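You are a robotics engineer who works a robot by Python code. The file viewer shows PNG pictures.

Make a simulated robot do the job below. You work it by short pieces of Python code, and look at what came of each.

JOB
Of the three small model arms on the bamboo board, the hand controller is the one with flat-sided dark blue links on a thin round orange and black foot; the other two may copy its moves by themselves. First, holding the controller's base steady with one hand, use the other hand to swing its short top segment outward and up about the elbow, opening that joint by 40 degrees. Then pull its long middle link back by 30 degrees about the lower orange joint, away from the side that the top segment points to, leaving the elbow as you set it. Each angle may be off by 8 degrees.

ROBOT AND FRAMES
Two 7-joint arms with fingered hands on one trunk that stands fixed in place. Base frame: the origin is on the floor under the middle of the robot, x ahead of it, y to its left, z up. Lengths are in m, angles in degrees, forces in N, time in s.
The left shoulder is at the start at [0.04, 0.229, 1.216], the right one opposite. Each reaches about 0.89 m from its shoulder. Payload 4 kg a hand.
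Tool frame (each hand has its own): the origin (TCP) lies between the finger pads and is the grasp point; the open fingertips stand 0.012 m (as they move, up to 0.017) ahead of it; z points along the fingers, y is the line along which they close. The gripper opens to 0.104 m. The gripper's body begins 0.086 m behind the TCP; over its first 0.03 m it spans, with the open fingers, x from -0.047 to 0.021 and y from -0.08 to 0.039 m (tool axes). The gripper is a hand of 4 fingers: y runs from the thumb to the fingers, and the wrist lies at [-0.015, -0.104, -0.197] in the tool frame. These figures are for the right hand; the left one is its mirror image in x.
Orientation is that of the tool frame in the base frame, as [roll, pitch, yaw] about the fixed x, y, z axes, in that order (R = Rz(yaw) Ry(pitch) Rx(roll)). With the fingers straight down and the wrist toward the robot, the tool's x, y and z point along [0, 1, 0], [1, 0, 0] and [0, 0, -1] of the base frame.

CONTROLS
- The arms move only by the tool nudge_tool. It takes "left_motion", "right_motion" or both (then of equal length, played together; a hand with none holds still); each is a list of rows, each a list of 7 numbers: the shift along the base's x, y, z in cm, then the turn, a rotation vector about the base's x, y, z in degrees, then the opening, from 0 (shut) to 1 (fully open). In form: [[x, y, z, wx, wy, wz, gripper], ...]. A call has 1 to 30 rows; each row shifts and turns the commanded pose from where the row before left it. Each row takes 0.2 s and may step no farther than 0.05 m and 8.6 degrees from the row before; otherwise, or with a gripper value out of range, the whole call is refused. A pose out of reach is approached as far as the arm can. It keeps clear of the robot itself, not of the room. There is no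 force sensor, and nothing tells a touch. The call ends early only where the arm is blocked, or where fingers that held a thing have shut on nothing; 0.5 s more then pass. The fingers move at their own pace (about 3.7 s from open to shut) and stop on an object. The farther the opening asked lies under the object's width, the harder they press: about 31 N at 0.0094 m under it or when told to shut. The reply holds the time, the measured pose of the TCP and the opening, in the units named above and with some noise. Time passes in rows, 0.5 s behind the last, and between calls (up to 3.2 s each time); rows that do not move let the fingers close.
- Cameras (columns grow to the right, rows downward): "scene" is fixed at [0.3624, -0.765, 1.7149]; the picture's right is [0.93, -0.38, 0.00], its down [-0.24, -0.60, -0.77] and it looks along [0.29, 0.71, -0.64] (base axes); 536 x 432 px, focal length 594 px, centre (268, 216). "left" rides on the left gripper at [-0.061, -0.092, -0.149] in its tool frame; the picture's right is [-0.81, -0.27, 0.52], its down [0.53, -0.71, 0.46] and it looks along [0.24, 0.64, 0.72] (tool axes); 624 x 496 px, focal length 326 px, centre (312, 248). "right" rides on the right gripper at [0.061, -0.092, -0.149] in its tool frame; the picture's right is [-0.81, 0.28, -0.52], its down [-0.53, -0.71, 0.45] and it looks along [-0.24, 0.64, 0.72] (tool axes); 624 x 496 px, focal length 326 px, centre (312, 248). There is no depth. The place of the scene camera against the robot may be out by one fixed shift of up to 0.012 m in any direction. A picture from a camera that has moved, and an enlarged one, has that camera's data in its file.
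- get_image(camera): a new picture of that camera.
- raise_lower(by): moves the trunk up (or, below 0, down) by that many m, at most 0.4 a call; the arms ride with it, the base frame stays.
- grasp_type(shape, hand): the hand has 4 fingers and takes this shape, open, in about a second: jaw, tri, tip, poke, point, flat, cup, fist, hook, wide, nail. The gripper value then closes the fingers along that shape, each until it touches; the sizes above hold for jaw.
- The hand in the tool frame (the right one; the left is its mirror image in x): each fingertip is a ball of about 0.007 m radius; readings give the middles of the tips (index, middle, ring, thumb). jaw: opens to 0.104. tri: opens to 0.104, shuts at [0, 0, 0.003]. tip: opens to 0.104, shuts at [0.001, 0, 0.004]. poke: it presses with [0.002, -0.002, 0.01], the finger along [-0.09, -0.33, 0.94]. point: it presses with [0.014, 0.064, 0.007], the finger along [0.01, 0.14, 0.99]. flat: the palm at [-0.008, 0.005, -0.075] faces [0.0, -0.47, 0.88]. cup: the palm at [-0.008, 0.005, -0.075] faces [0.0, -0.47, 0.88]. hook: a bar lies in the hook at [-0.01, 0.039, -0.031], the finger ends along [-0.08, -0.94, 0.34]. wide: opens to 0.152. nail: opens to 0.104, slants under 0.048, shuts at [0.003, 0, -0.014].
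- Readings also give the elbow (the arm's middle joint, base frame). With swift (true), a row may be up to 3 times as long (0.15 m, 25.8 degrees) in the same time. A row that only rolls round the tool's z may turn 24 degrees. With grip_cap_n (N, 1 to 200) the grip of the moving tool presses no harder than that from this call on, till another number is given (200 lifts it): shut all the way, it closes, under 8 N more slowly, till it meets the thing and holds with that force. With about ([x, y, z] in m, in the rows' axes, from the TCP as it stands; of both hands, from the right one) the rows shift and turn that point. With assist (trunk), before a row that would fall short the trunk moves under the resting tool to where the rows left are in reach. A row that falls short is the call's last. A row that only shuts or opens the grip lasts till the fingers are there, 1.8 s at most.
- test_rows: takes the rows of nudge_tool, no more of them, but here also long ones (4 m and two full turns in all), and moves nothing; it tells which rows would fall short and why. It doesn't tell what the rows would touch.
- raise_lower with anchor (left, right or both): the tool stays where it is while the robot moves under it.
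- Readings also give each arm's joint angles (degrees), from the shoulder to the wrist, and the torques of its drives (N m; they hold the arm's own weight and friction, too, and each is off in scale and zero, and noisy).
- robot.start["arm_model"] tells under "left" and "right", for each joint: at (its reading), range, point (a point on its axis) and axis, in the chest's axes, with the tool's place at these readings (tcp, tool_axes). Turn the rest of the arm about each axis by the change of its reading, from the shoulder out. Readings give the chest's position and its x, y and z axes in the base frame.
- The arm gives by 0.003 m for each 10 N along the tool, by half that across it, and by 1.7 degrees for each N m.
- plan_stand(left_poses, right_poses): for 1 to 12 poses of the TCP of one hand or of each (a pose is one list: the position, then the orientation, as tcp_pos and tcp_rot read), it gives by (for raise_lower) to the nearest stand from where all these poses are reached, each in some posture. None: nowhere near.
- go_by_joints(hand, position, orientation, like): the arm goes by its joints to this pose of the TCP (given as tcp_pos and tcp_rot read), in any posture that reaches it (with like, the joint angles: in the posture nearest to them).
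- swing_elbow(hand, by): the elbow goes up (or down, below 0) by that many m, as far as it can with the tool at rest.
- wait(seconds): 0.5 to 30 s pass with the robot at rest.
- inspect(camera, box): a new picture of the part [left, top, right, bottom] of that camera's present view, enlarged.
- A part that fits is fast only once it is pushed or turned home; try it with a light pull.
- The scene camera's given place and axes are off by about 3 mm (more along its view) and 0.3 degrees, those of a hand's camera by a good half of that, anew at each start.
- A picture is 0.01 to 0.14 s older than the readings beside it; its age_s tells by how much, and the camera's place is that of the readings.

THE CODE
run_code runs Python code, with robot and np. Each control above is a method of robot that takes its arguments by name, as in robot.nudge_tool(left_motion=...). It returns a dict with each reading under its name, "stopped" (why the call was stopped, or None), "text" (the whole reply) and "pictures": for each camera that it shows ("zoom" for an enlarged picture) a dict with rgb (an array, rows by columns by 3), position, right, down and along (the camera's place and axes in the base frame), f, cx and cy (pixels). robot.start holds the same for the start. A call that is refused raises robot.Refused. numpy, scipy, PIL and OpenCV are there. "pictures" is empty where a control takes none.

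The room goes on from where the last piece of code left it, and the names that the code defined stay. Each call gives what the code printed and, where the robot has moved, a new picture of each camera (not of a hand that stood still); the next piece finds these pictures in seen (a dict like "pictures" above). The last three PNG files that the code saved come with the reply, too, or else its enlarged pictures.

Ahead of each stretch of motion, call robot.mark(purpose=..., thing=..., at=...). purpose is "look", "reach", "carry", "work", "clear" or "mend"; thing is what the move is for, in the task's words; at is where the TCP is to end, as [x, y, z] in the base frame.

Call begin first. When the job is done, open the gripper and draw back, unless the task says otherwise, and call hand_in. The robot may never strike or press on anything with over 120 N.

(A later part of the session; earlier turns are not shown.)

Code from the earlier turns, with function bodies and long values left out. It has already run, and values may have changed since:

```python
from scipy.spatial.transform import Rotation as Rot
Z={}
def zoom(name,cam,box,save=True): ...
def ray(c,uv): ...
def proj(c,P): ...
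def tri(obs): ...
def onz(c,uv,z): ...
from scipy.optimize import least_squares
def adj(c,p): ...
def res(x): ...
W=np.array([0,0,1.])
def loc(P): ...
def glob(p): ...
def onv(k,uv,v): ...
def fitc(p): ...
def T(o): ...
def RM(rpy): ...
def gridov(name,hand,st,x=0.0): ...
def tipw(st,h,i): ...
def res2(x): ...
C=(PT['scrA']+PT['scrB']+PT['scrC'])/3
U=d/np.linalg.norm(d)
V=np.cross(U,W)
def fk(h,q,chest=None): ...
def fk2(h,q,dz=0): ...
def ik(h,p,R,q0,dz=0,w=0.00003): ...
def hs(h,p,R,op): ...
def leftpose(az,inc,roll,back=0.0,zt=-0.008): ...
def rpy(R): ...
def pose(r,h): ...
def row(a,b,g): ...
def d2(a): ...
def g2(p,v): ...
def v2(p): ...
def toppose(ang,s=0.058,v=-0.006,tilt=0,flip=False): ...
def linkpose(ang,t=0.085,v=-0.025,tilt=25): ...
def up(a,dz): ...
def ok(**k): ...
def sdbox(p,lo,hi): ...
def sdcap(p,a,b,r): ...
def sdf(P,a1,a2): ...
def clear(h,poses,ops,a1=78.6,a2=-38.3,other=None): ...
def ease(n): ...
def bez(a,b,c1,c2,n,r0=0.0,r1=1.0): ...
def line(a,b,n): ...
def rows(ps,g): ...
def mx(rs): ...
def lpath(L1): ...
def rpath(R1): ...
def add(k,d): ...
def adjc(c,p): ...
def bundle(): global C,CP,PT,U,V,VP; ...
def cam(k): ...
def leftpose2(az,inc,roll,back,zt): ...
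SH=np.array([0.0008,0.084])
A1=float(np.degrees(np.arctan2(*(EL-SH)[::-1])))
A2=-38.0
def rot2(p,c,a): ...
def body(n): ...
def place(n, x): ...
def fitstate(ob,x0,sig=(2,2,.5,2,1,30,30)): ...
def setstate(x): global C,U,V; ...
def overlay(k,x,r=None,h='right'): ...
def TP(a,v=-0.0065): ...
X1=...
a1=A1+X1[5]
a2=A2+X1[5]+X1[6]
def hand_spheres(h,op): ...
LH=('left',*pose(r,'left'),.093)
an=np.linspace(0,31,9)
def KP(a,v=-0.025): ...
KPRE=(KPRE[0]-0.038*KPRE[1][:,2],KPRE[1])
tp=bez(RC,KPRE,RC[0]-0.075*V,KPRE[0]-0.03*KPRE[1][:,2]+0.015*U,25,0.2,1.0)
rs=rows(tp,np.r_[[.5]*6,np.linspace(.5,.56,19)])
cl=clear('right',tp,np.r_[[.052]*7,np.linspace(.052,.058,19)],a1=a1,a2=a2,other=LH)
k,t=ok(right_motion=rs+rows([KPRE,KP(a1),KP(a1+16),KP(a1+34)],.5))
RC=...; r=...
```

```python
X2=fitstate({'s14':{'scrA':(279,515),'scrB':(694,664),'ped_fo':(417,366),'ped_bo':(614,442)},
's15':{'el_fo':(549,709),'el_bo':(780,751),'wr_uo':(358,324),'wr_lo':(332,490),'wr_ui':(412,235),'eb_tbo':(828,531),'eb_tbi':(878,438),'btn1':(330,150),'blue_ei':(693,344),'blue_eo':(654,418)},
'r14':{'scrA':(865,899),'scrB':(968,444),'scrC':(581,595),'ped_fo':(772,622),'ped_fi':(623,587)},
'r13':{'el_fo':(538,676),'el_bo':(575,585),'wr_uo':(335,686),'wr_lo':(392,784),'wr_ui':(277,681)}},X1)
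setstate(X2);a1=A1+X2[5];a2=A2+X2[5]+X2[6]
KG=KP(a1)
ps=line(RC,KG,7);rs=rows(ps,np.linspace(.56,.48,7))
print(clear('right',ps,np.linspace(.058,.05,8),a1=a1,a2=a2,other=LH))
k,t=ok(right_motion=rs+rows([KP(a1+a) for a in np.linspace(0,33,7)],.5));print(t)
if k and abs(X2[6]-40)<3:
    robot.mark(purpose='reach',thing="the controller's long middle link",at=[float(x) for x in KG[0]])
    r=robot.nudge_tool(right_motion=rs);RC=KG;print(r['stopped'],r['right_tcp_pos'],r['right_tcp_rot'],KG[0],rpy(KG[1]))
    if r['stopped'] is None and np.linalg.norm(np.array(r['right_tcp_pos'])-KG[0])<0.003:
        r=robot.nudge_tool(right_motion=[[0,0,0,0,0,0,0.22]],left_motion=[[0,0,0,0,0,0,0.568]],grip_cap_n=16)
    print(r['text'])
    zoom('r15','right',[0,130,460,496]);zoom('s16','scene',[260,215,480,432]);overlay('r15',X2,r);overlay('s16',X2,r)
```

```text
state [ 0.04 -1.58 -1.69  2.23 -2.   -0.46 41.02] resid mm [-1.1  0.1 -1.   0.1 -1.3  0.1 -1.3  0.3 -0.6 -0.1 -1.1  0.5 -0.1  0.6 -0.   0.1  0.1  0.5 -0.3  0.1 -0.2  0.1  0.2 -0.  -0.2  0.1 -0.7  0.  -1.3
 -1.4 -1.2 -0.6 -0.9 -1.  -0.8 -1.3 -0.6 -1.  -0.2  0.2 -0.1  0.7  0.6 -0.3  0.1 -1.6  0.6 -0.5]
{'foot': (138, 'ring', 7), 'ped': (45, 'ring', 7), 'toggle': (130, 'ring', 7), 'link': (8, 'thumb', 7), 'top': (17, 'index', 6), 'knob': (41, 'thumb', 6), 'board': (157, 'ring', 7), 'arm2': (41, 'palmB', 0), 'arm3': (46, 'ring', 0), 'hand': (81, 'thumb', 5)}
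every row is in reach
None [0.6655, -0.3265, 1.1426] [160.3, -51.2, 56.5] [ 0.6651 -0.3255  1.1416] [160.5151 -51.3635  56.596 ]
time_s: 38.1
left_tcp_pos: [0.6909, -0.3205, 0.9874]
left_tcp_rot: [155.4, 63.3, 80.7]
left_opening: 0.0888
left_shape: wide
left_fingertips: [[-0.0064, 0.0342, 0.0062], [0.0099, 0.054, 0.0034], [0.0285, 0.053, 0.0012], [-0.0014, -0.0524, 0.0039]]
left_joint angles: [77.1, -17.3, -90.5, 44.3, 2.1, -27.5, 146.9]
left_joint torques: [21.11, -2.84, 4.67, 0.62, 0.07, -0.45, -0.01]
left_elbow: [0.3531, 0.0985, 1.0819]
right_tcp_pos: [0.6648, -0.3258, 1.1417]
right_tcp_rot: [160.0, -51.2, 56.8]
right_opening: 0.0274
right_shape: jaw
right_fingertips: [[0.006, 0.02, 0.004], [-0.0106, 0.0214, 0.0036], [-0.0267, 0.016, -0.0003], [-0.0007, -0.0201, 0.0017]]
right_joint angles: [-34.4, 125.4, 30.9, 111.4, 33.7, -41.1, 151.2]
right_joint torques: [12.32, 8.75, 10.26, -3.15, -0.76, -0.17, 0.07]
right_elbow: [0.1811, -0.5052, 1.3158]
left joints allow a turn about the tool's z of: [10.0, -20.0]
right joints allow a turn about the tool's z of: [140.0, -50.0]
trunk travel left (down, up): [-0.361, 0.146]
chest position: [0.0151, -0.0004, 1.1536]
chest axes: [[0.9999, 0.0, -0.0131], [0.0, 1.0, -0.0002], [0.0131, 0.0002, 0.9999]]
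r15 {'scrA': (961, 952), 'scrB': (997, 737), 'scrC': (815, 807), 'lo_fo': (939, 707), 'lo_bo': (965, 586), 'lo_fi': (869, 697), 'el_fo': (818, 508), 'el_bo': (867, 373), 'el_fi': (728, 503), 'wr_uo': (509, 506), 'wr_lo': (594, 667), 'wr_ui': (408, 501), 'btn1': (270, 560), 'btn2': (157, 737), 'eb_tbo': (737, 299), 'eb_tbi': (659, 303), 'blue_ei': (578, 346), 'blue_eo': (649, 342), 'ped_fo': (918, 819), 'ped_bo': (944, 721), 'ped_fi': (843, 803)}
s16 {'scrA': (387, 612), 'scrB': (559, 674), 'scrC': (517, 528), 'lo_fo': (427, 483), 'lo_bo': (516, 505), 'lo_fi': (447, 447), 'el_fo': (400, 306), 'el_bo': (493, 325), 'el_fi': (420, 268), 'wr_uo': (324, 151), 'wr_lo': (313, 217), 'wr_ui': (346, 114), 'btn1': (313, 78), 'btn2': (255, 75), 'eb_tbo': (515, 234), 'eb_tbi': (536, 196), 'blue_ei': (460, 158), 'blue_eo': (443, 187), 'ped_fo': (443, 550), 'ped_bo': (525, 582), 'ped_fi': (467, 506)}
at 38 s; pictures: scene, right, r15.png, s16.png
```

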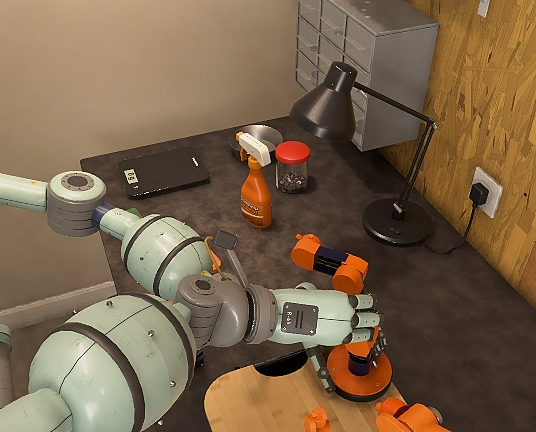

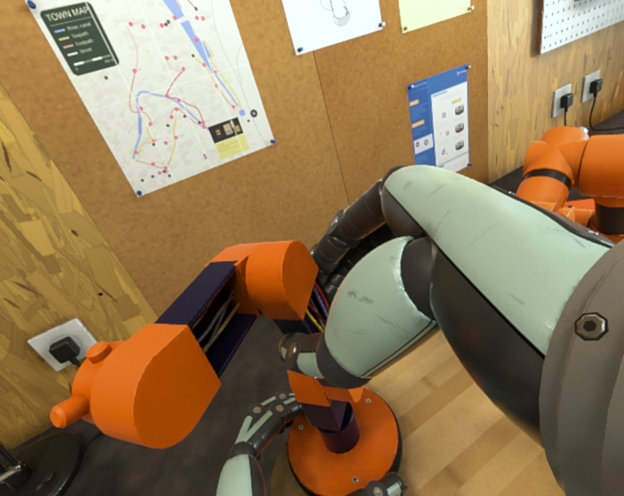

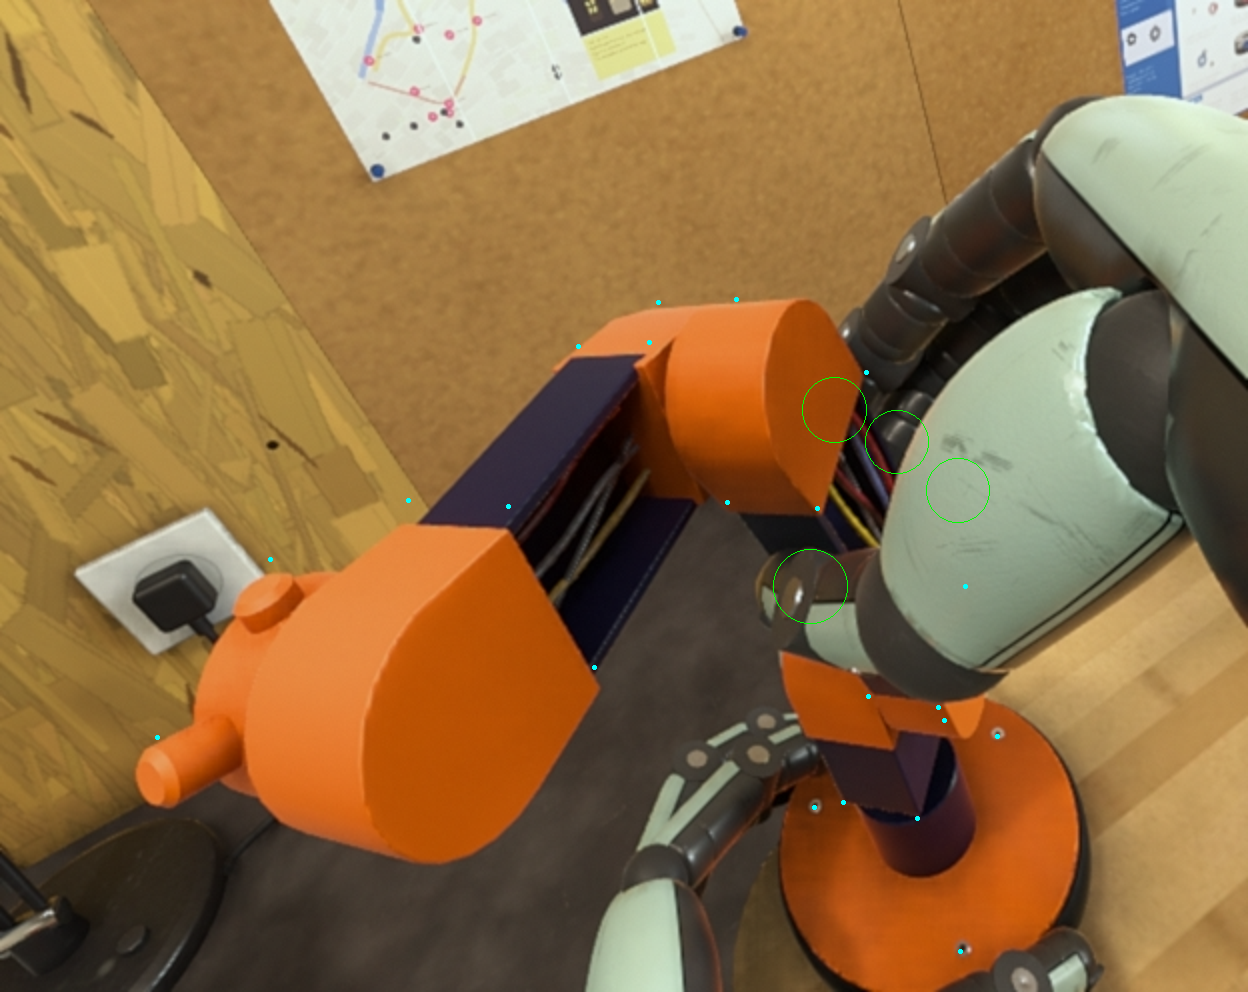

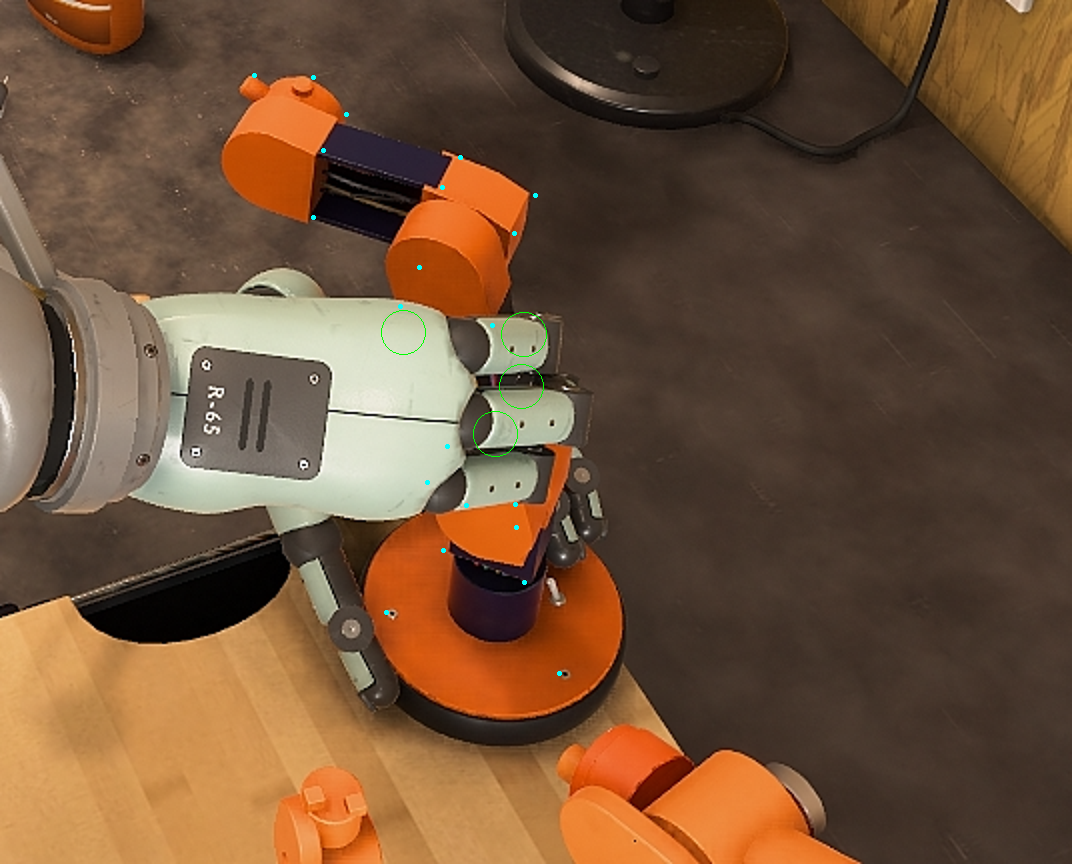

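```python
zoom('s17','scene',[330,330,420,402]);zoom('s18','scene',[280,222,390,305]);zoom('l17','left',[260,0,624,400])
print((tipw(r,'left',0)-C)*1000)
```

```text
[29.7889  0.6814 15.671 ]
at 38 s; pictures: s17.png, s18.png, l17.png
```

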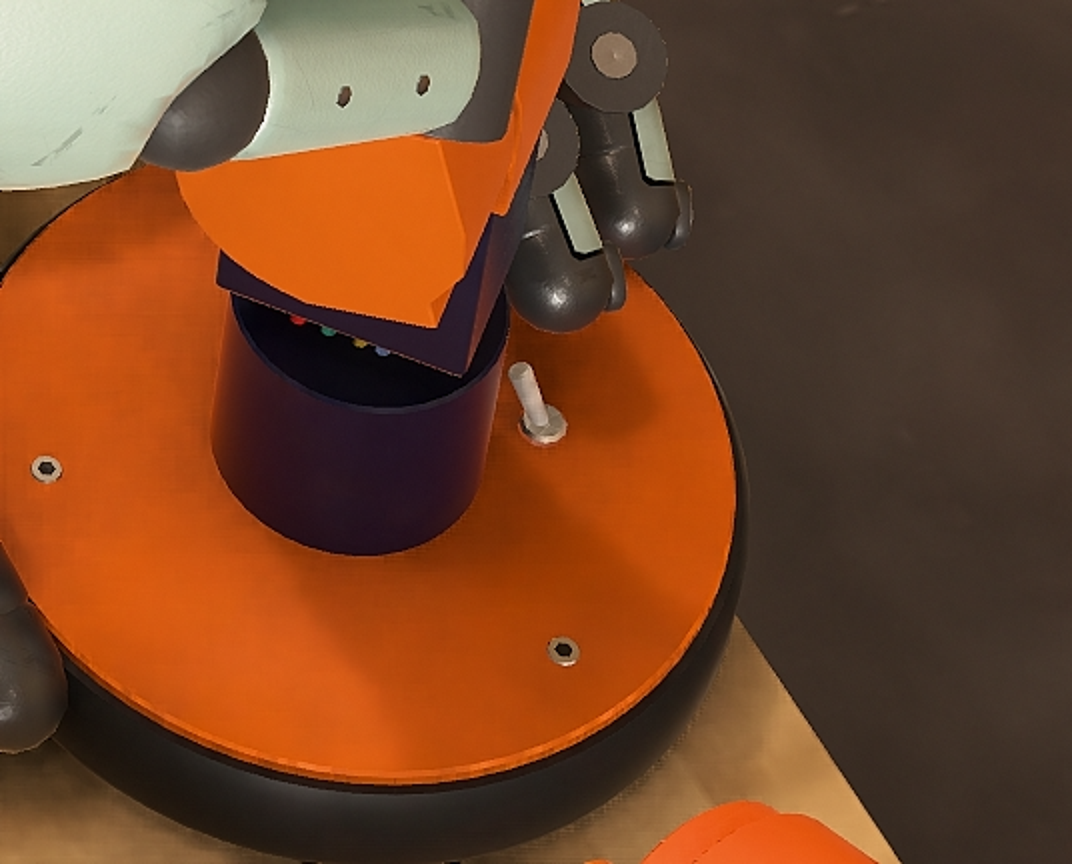

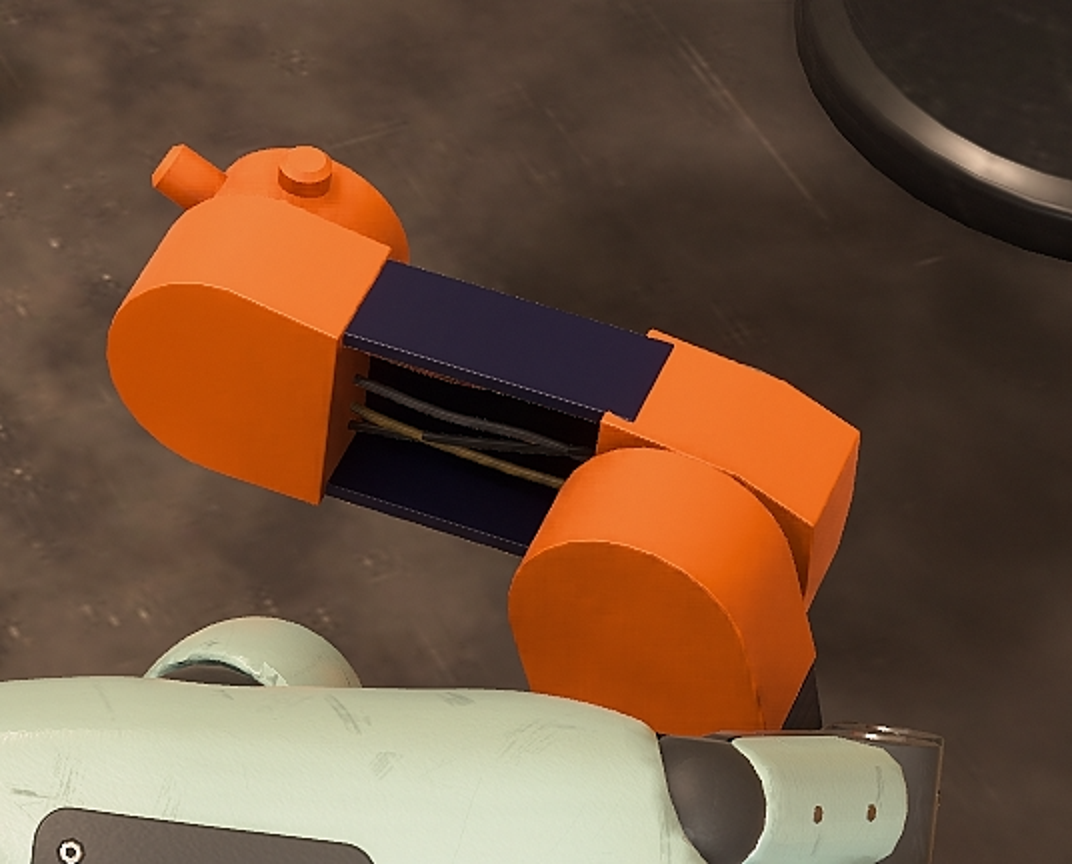

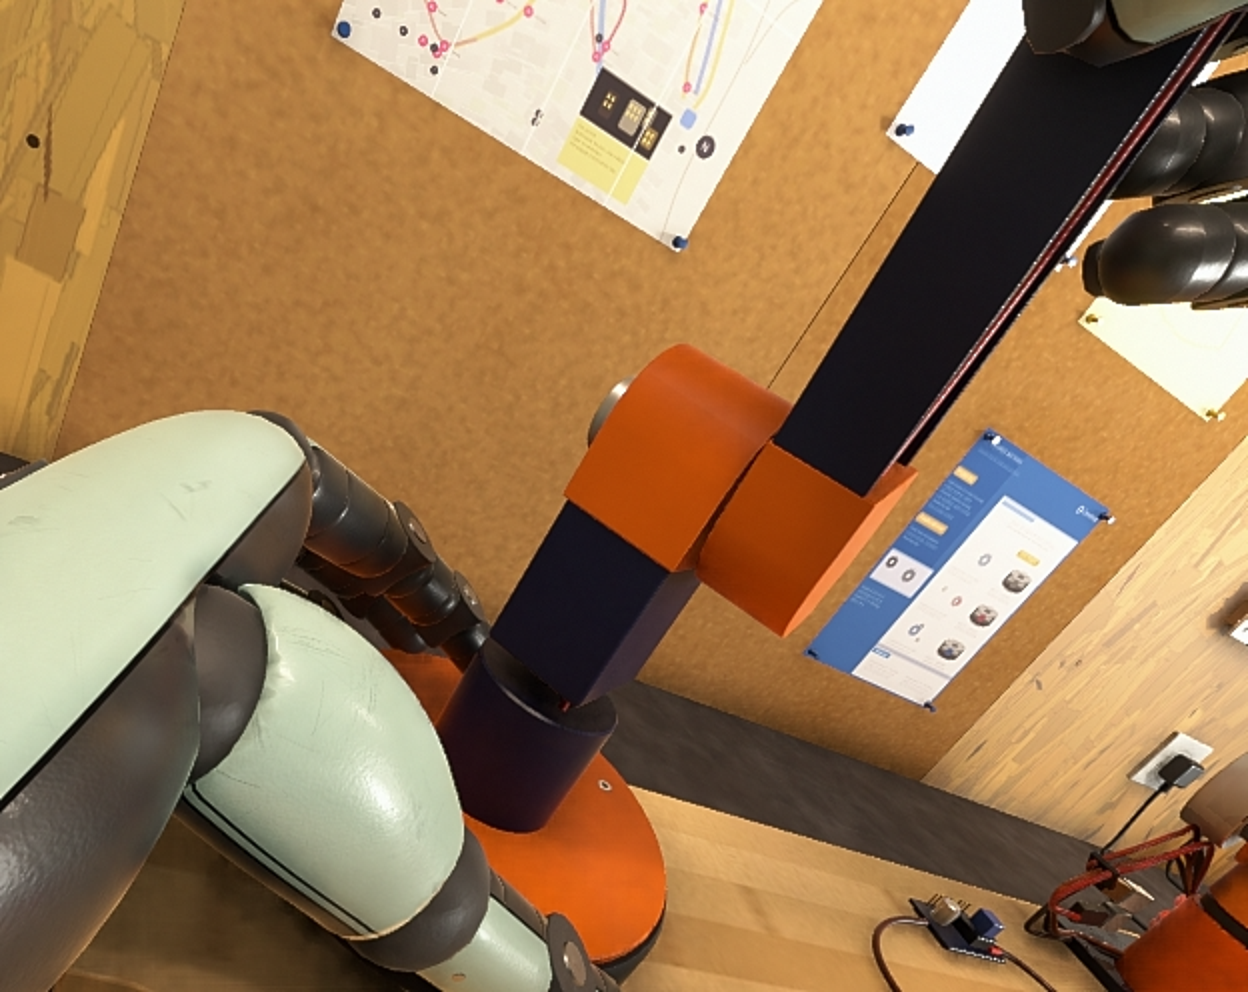

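```python
def fitstate(ob,x0,sig=(3,3,.05,3,3,30,30)):
    x0=np.array(x0,float);x0[2]=0
    def f(y):
        x=y[:7];nu={'s':np.zeros(6),'r':y[7:13]/1000,'l':y[13:19]/1000}
        return np.r_[np.concatenate([(proj(adjc(cam(k),nu[k[0]]),place(n,x))-np.array(v)/2)/(.0005*Z[k]['f']/np.linalg.norm(place(n,x0)-Z[k]['position'])) for k,d in ob.items() for n,v in d.items()]),(x-x0)/np.array(sig),y[7:]/np.array([1.5]*3+[5]*3+[1.5]*3+[5]*3)]
    s=least_squares(f,np.r_[x0,np.zeros(12)],loss='soft_l1');print('state',np.round(s.x[:7],2),'cams',np.round(s.x[7:],1),'resid mm',np.round(s.fun[:-19]*.5,1));return s.x[:7]
X3=fitstate({'s17':{'scrA':(46,468),'scrB':(563,650),'ped_fo':(217,286),'ped_bo':(464,377),'lo_bo':(441,141)},
's18':{'wr_uo':(338,336),'wr_lo':(318,503),'wr_ui':(390,248),'eb_tbo':(814,526),'eb_tbi':(859,432),'btn1':(306,163),'blue_ei':(673,345),'blue_eo':(636,420)},
'r15':{'scrA':(964,948),'scrB':(997,732),'scrC':(815,805),'el_fo':(822,515),'wr_uo':(507,530),'wr_lo':(599,686),'wr_ui':(403,525),'btn2':(152,780)}},X2)
setstate(X3)
def arc(p,a):
    c=g2(SH,0);Rr=Rot.from_rotvec(V*np.radians(a)).as_matrix();return c+Rr@(p[0]-c),Rr@p[1]
tot=30-X3[5];K0=RC
ps=[arc(K0,16*t) for t in ease(8)];rs=rows(ps,.22)
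k,t=ok(right_motion=rows(ps+[arc(K0,a) for a in np.linspace(16,tot+3,6)[1:]],.22));print(t,tot)
if k and abs(X3[5])<4:
    robot.mark(purpose='work',thing="the controller's long middle link",at=[float(x) for x in arc(K0,tot)[0]])
    r=robot.nudge_tool(right_motion=rs);RC=ps[-1];print(r['text']);print(RC[0],rpy(RC[1]))
    X4=X3+np.array([0,0,0,0,0,16,0])
    zoom('r19','right',[0,0,624,496]);zoom('s19','scene',[260,200,500,432]);overlay('r19',X4,r);overlay('s19',X4,r)
```

```text
state [ 0.99 -3.65 -0.    2.81 -1.13 -2.42 41.63] cams [ 0.7 -1.   0.9  0.9  0.4  1.4  0.   0.   0.   0.   0.   0. ] resid mm [-0.   0.2  0.3  0.  -0.1 -0.2  0.  -0.1 -0.3  0.1  0.   0.3 -0.   0.   0.  -0.  -0.1 -0.   0.3 -0.   0.1 -0.2 -0.  -0.1 -0.5 -0.2 -0.2 -0.3  0.1
  0.2  0.1  0.1 -0.2 -0.   0.3 -0.2  0.1  0.1  0.  -0.2 -0.1  0.1]
every row is in reach 32.42127461280093
time_s: 41.0
left_tcp_pos: [0.6912, -0.3201, 0.9869]
left_tcp_rot: [155.5, 63.4, 80.7]
left_opening: 0.0904
left_shape: wide
left_fingertips: [[-0.0056, 0.0441, 0.0052], [0.0091, 0.0519, 0.0035], [0.0283, 0.054, 0.0004], [0.0006, -0.0501, 0.0038]]
left_joint angles: [77.1, -17.3, -90.5, 44.2, 2.3, -27.3, 146.9]
left_joint torques: [20.69, -2.31, 4.08, 1.07, 0.22, -0.25, -0.05]
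left_elbow: [0.3531, 0.0985, 1.0819]
right_tcp_pos: [0.6801, -0.3409, 1.1442]
right_tcp_rot: [-174.5, -52.6, 36.9]
right_opening: 0.027
right_shape: jaw
right_fingertips: [[0.006, 0.02, 0.004], [-0.0106, 0.0214, 0.0036], [-0.0267, 0.016, -0.0003], [0.0001, -0.021, 0.0026]]
right_joint angles: [-30.3, 131.6, 23.1, 100.3, 67.0, -25.9, 135.3]
right_joint torques: [11.27, 8.81, 8.23, -3.72, -0.2, -0.06, -0.03]
right_elbow: [0.1842, -0.4777, 1.3486]
right joints allow a turn about the tool's z of: [110.0, -60.0]
trunk travel left (down, up): [-0.361, 0.146]
chest position: [0.0151, -0.0002, 1.1537]
chest axes: [[0.9999, 0.0, -0.0131], [0.0, 1.0, -0.0005], [0.0131, 0.0005, 0.9999]]
[ 0.6795 -0.3412  1.144 ] [-173.4747  -52.4188   35.9952]
r19 {'scrA': (725, 898), 'scrB': (739, 741), 'scrC': (617, 801), 'lo_fo': (694, 772), 'lo_bo': (711, 683), 'lo_fi': (643, 766), 'el_fo': (604, 630), 'el_bo': (637, 529), 'el_fi': (537, 628), 'wr_uo': (376, 634), 'wr_lo': (441, 752), 'wr_ui': (299, 632), 'btn1': (197, 678), 'btn2': (116, 813), 'eb_tbo': (540, 477), 'eb_tbi': (481, 481), 'blue_ei': (423, 514), 'blue_eo': (476, 510), 'ped_fo': (689, 826), 'ped_bo': (700, 749), 'ped_fi': (636, 817)}
s19 {'scrA': (364, 630), 'scrB': (526, 686), 'scrC': (485, 550), 'lo_fo': (414, 505), 'lo_bo': (498, 539), 'lo_fi': (431, 471), 'el_fo': (445, 355), 'el_bo': (535, 388), 'el_fi': (462, 317), 'wr_uo': (399, 198), 'wr_lo': (365, 252), 'wr_ui': (418, 162), 'btn1': (389, 121), 'btn2': (328, 106), 'eb_tbo': (568, 306), 'eb_tbi': (585, 269), 'blue_ei': (522, 223), 'blue_eo': (509, 252), 'ped_fo': (417, 572), 'ped_bo': (495, 601), 'ped_fi': (438, 530)}
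at 41 s; pictures: scene, right, r19.png, s19.png
```

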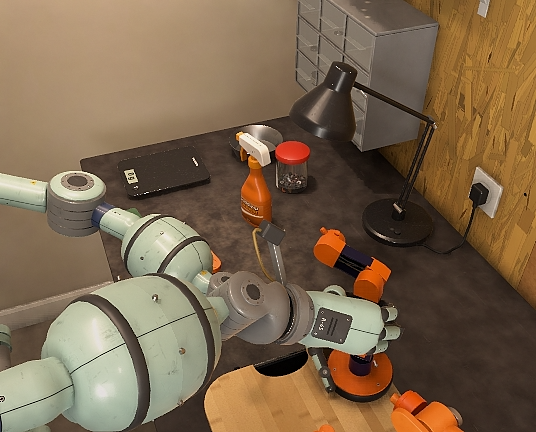

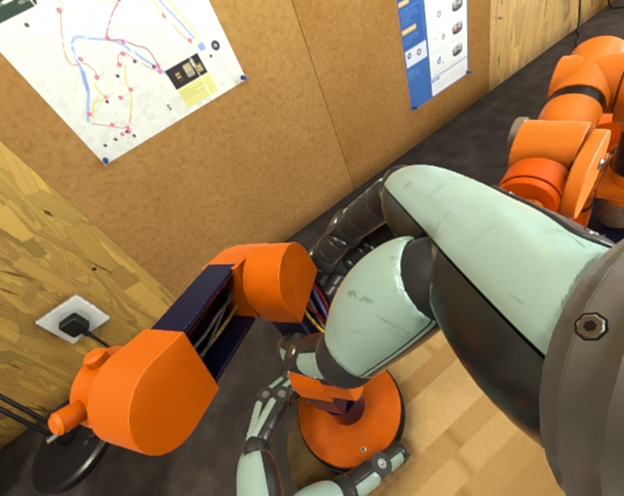

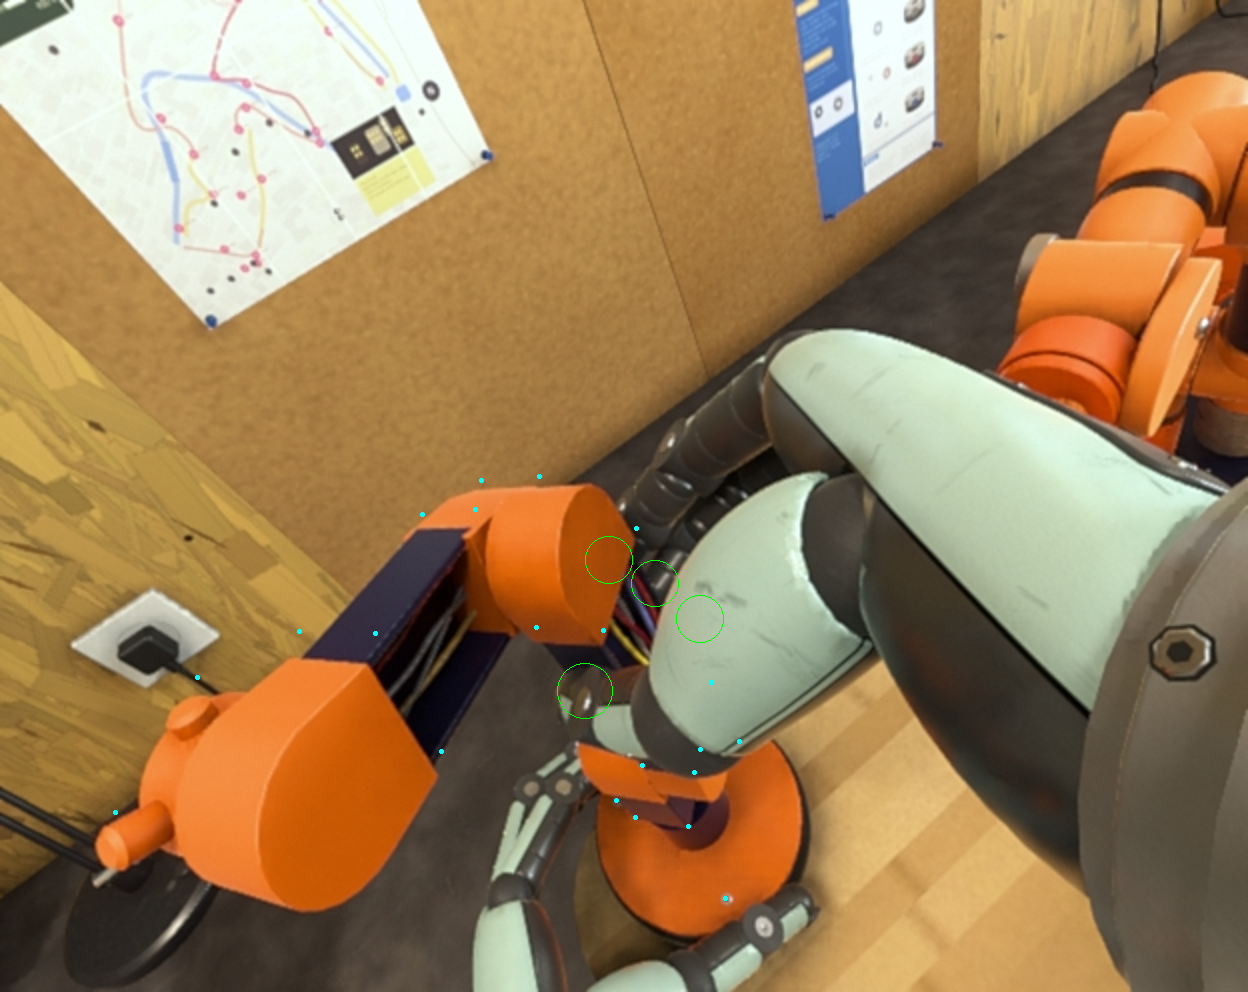

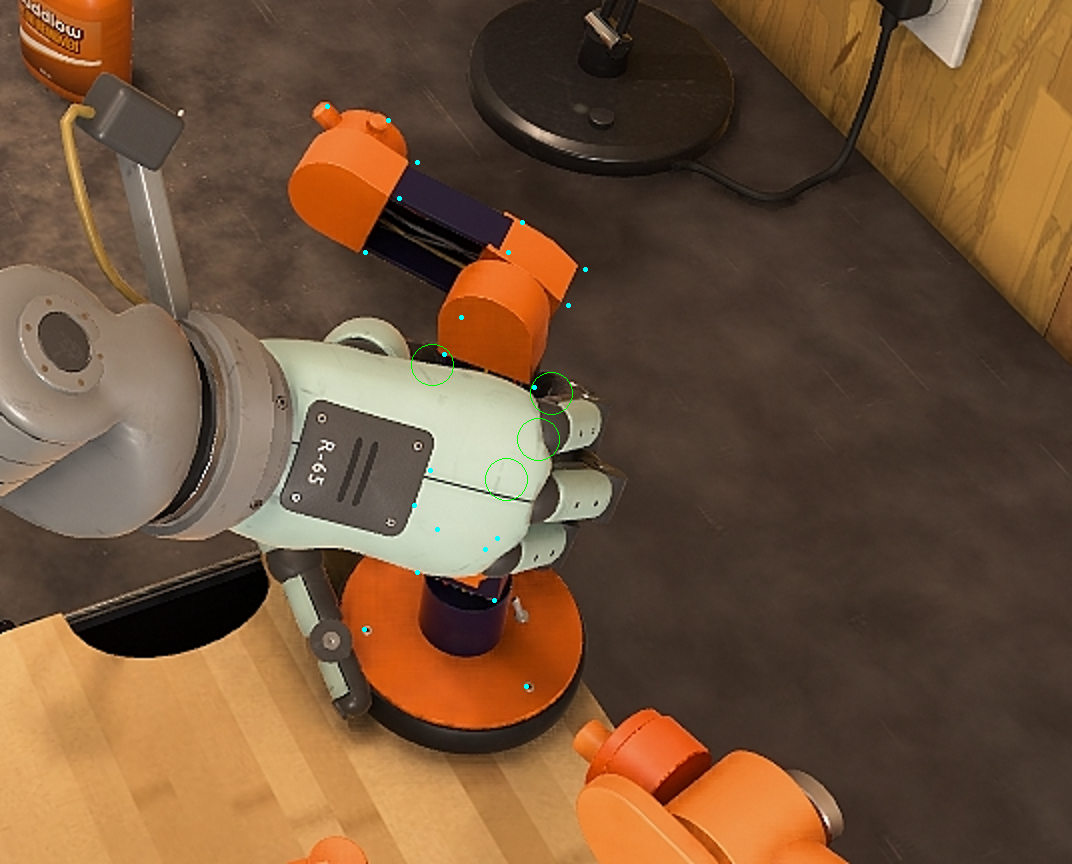

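```python
X4=fitstate({'s19':{'scrA':(367,631),'scrB':(529,688),'wr_uo':(390,197),'wr_lo':(358,252),'wr_ui':(408,161),'eb_tbo':(562,301),'eb_tbi':(578,265),'blue_ei':(514,219)},
'r19':{'scrA':(728,899),'el_fo':(604,643),'wr_uo':(364,663),'wr_lo':(437,776),'wr_ui':(286,659),'btn2':(110,851)}},X4)
cap=T({'s19':(815,797),'r19':(1035,255)});red=T({'s19':(640,745),'r19':(1065,370)});print(cap,red,loc(red[0]))
tipp=onz(cam('s19'),np.array((585,738))/2,red[0][2]-.01)
ARM3=[(tuple(red[0]-[0,0,.008]),tuple(tipp),.02),(tuple(red[0]),tuple(cap[0]),.025)]
rest=30.3-X4[5]
ps=[arc(K0,16+rest*t) for t in ease(9)];rs=rows(ps,.22)
cl=clear('right',ps,[.03]*10,a1=A1+X4[5]+rest*ease(9),a2=A2+X4[6]+X4[5]+rest*ease(9));print(rest,cl)
k,t=ok(right_motion=rs);print(t)
if k and cl['arm3'][0]>12 and 15<rest<21:
    r=robot.nudge_tool(right_motion=rs);RC=ps[-1];print(r['text']);print(RC[0],rpy(RC[1]))
    X5=X4+np.array([0,0,0,0,0,rest,0])
    zoom('r20','right',[0,130,460,496]);zoom('s20','scene',[310,215,450,410]);overlay('r20',X5,r);overlay('s20',X5,r)
```

```text
state [ 2.   -4.36  0.    2.63 -1.61 11.66 41.38] cams [ 0.2 -0.6  1.2  1.3 -2.6  3.6  0.   0.   0.   0.   0.   0. ] resid mm [ 0.  -0.3  0.2 -0.3 -0.3 -0.1  0.2  0.2  0.1  0.2 -0.5  0.2  0.1  0.  -0.1  0.2 -0.1 -0.  -0.7  0.3  0.5  0.   0.1 -0.3  1.  -0.2 -0.5  0.1]
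(array([ 0.6837, -0.5181,  1.1535]), [[-1.0, 1.1], [-1.1, -0.8]]) (array([ 0.6495, -0.4817,  1.147 ]), [[-1.8, 1.4], [-2.0, -1.5]]) [-0.0846 -0.141   0.164 ]
18.640267296428213 {'foot': (120, 'ring', 8), 'ped': (35, 'ring', 6), 'toggle': (115, 'ring', 8), 'link': (-4, 'thumb', 0), 'top': (13, 'index', 0), 'knob': (42, 'thumb', 0), 'board': (138, 'ring', 9), 'arm2': (43, 'palmB', 6), 'arm3': (1, 'palmB', 9)}
every row is in reach
at 41 s; pictures: scene
```

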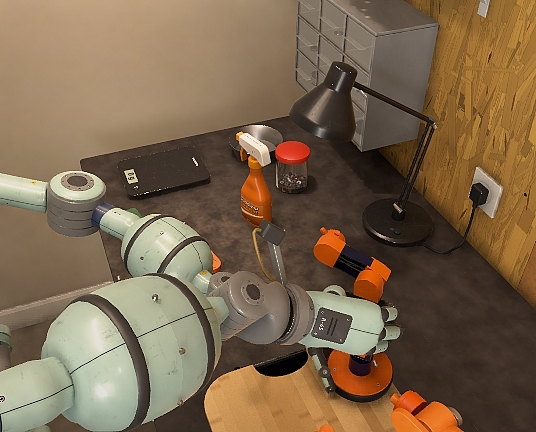

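```python
zoom('r21','right',[440,30,624,240]);zoom('s21','scene',[375,360,475,432])
print(KP(a1+30)[0],hs('right',*ps[-1],.03)[0][hand_spheres('right',.03)[1]=='palmB'][[0,-1]],tipp)
```

```text
[ 0.6934 -0.358   1.1412] [[ 0.6466 -0.4362  1.1615]
 [ 0.5804 -0.4184  1.2201]] [ 0.642 -0.468  1.137]
at 41 s; pictures: r21.png, s21.png
```

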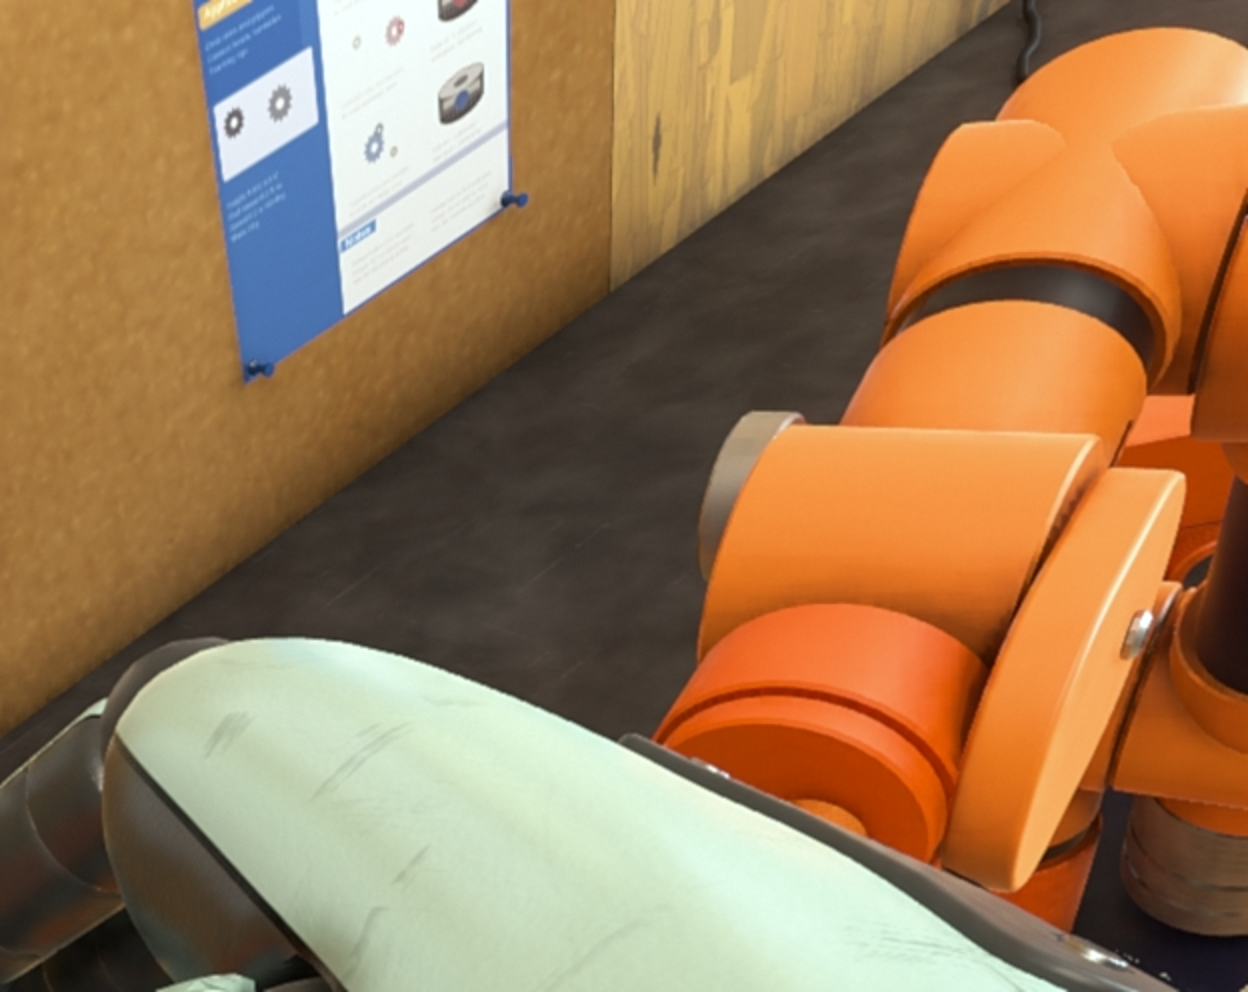

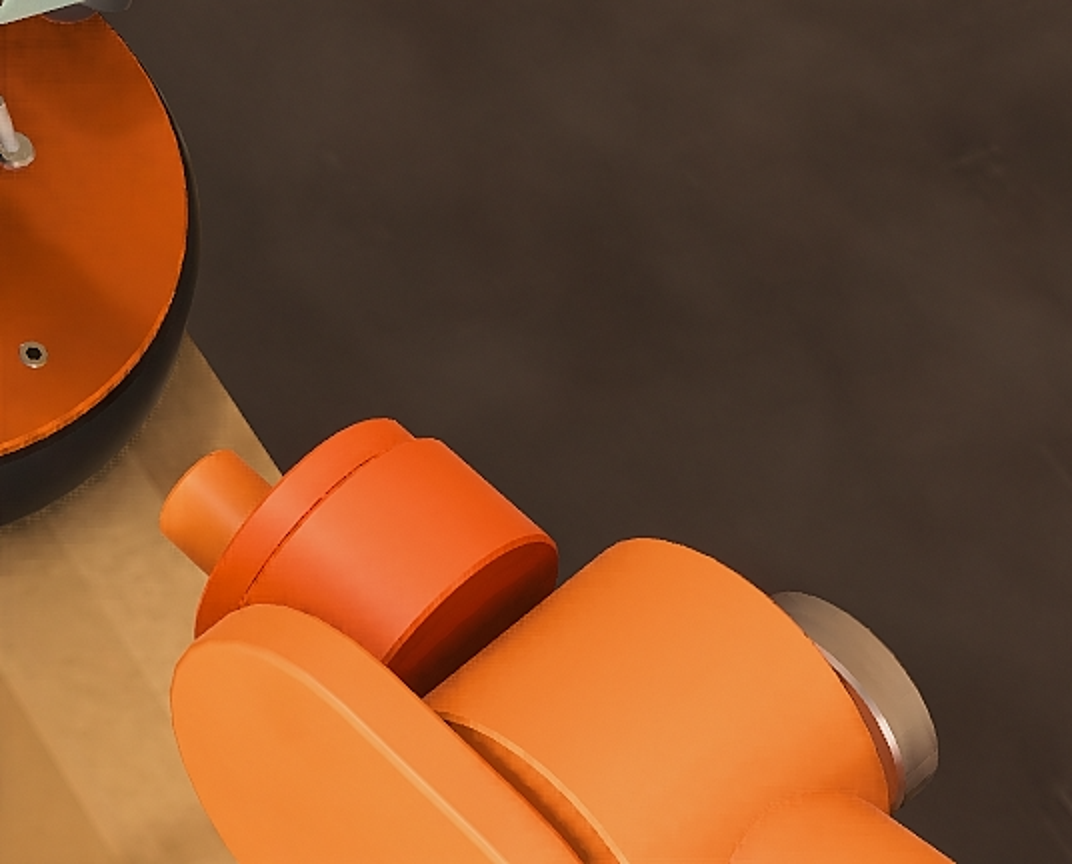

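```python
face,e=T({'s21':(275,545),'r21':(815,850)});print(face,e)
capc,e=T({'s21':(850,700),'r21':(750,505)});print(capc,e)
peg=onz(cam('s21'),np.array((195,490))/2,face[2]-.001);print(peg)
def swing(P,x,a):
    f=np.array([np.cos(np.radians(x[2])),np.sin(np.radians(x[2])),0]);c=face-f*x[0]/1000-W*x[1]/1000
    return c+Rot.from_rotvec(np.cross(f,W)*np.radians(a)).apply(P-c)
def f(x): return np.r_[(proj(cam('s12'),swing(peg,x,-12.7))-np.array((588,686))/2)/2,(proj(cam('s12'),swing(capc,x,-12.7))-np.array((972,755))/2)/2,(x-np.array([160,100,110]))/np.array([25,25,10])]
s3_=least_squares(f,[160,100,110]);print(s3_.x,s3_.fun)
for lag in (0,5,100):
    o=[]
    for p_,a in zip(ps,rest*ease(9)):
        a=max(0,a-lag);P,rr,l=hs('right',*p_,.03)
        d=np.minimum(sdcap(P,swing(face,s3_.x,a),swing(peg,s3_.x,a),.006),sdcap(P,swing(face,s3_.x,a),swing(2*face-peg,s3_.x,a),.016))-rr;o.append(round(d.min()*1000))
    print(lag,o)
print(swing(peg,s3_.x,rest))
```

```text
[ 0.6451 -0.4756  1.1359] [[-8.6, 6.0], [-7.7, -5.8]]
[ 0.6834 -0.5182  1.1474] [[-6.7, 6.4], [-5.6, -3.9]]
[ 0.6437 -0.4658  1.1349]
[142.4188  91.3897 106.0554] [ 1.7447 -0.5708 -1.5878  0.5511 -0.7032 -0.3444 -0.3945]
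0 [38, 38, 37, 36, 35, 35, 36, 39, 41, 42]
5 [38, 38, 35, 32, 30, 27, 27, 28, 29, 29]
100 [38, 38, 35, 32, 28, 24, 19, 16, 13, 12]
[ 0.6539 -0.5012  1.1788]
at 41 s; pictures: none, as the robot has not moved
```

```python
robot.mark(purpose='work',thing="the controller's long middle link",at=[float(x) for x in ps[-1][0]])
r=robot.nudge_tool(right_motion=rs);RC=ps[-1];print(r['text']);print(RC[0],rpy(RC[1]))
X5=X4+np.array([0,0,0,0,0,rest,0])
zoom('r20','right',[0,130,460,496]);zoom('s20','scene',[310,215,450,410]);overlay('r20',X5,r);overlay('s20',X5,r)
```

```text
time_s: 43.3
left_tcp_pos: [0.6915, -0.3203, 0.9867]
left_tcp_rot: [155.6, 63.3, 80.8]
left_opening: 0.0856
left_shape: wide
left_fingertips: [[-0.0059, 0.0451, 0.0044], [0.0093, 0.0513, 0.0031], [0.0268, 0.0531, -0.0007], [-0.0002, -0.0527, 0.0025]]
left_joint angles: [77.2, -17.3, -90.5, 44.1, 2.5, -27.3, 146.8]
left_joint torques: [20.44, -3.31, 4.1, 0.9, 0.12, -0.26, -0.06]
left_elbow: [0.3531, 0.0985, 1.0819]
right_tcp_pos: [0.6943, -0.3593, 1.1406]
right_tcp_rot: [-146.0, -46.9, 14.8]
right_opening: 0.0264
right_shape: jaw
right_fingertips: [[0.006, 0.02, 0.004], [-0.0101, 0.0208, 0.0047], [-0.0267, 0.016, -0.0003], [0.0001, -0.021, 0.0026]]
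right_joint angles: [-41.2, 128.3, 36.8, 83.1, 112.3, -36.0, 96.2]
right_joint torques: [11.92, 9.76, 8.93, -3.01, 0.05, 0.38, -0.08]
right_elbow: [0.2081, -0.4881, 1.3105]
right joints allow a turn about the tool's z of: [60.0, -40.0]
trunk travel left (down, up): [-0.361, 0.146]
chest position: [0.0151, -0.0005, 1.1533]
chest axes: [[0.9999, 0.0, -0.0131], [0.0, 1.0, -0.0001], [0.0131, 0.0001, 0.9999]]
[ 0.6961 -0.3592  1.1392] [-145.8628  -46.7608   14.7741]
r20 {'scrA': (998, 766), 'scrB': (1001, 561), 'scrC': (848, 648), 'lo_fo': (940, 697), 'lo_bo': (963, 573), 'lo_fi': (870, 687), 'el_fo': (815, 523), 'el_bo': (860, 376), 'el_fi': (723, 518), 'wr_uo': (496, 552), 'wr_lo': (592, 702), 'wr_ui': (391, 544), 'btn1': (250, 616), 'btn2': (142, 811), 'eb_tbo': (724, 306), 'eb_tbi': (643, 310), 'blue_ei': (561, 365), 'blue_eo': (635, 361), 'ped_fo': (943, 710), 'ped_bo': (950, 605), 'ped_fi': (874, 698)}
s20 {'scrA': (335, 683), 'scrB': (528, 751), 'scrC': (479, 588), 'lo_fo': (412, 532), 'lo_bo': (502, 590), 'lo_fi': (432, 491), 'el_fo': (527, 390), 'el_bo': (626, 451), 'el_fi': (547, 345), 'wr_uo': (524, 201), 'wr_lo': (453, 247), 'wr_ui': (545, 157), 'btn1': (519, 99), 'btn2': (447, 64), 'eb_tbo': (686, 364), 'eb_tbi': (705, 319), 'blue_ei': (650, 253), 'blue_eo': (635, 289), 'ped_fo': (399, 614), 'ped_bo': (490, 649), 'ped_fi': (424, 564)}
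at 43 s; pictures: scene, right, left, r20.png, s20.png
```

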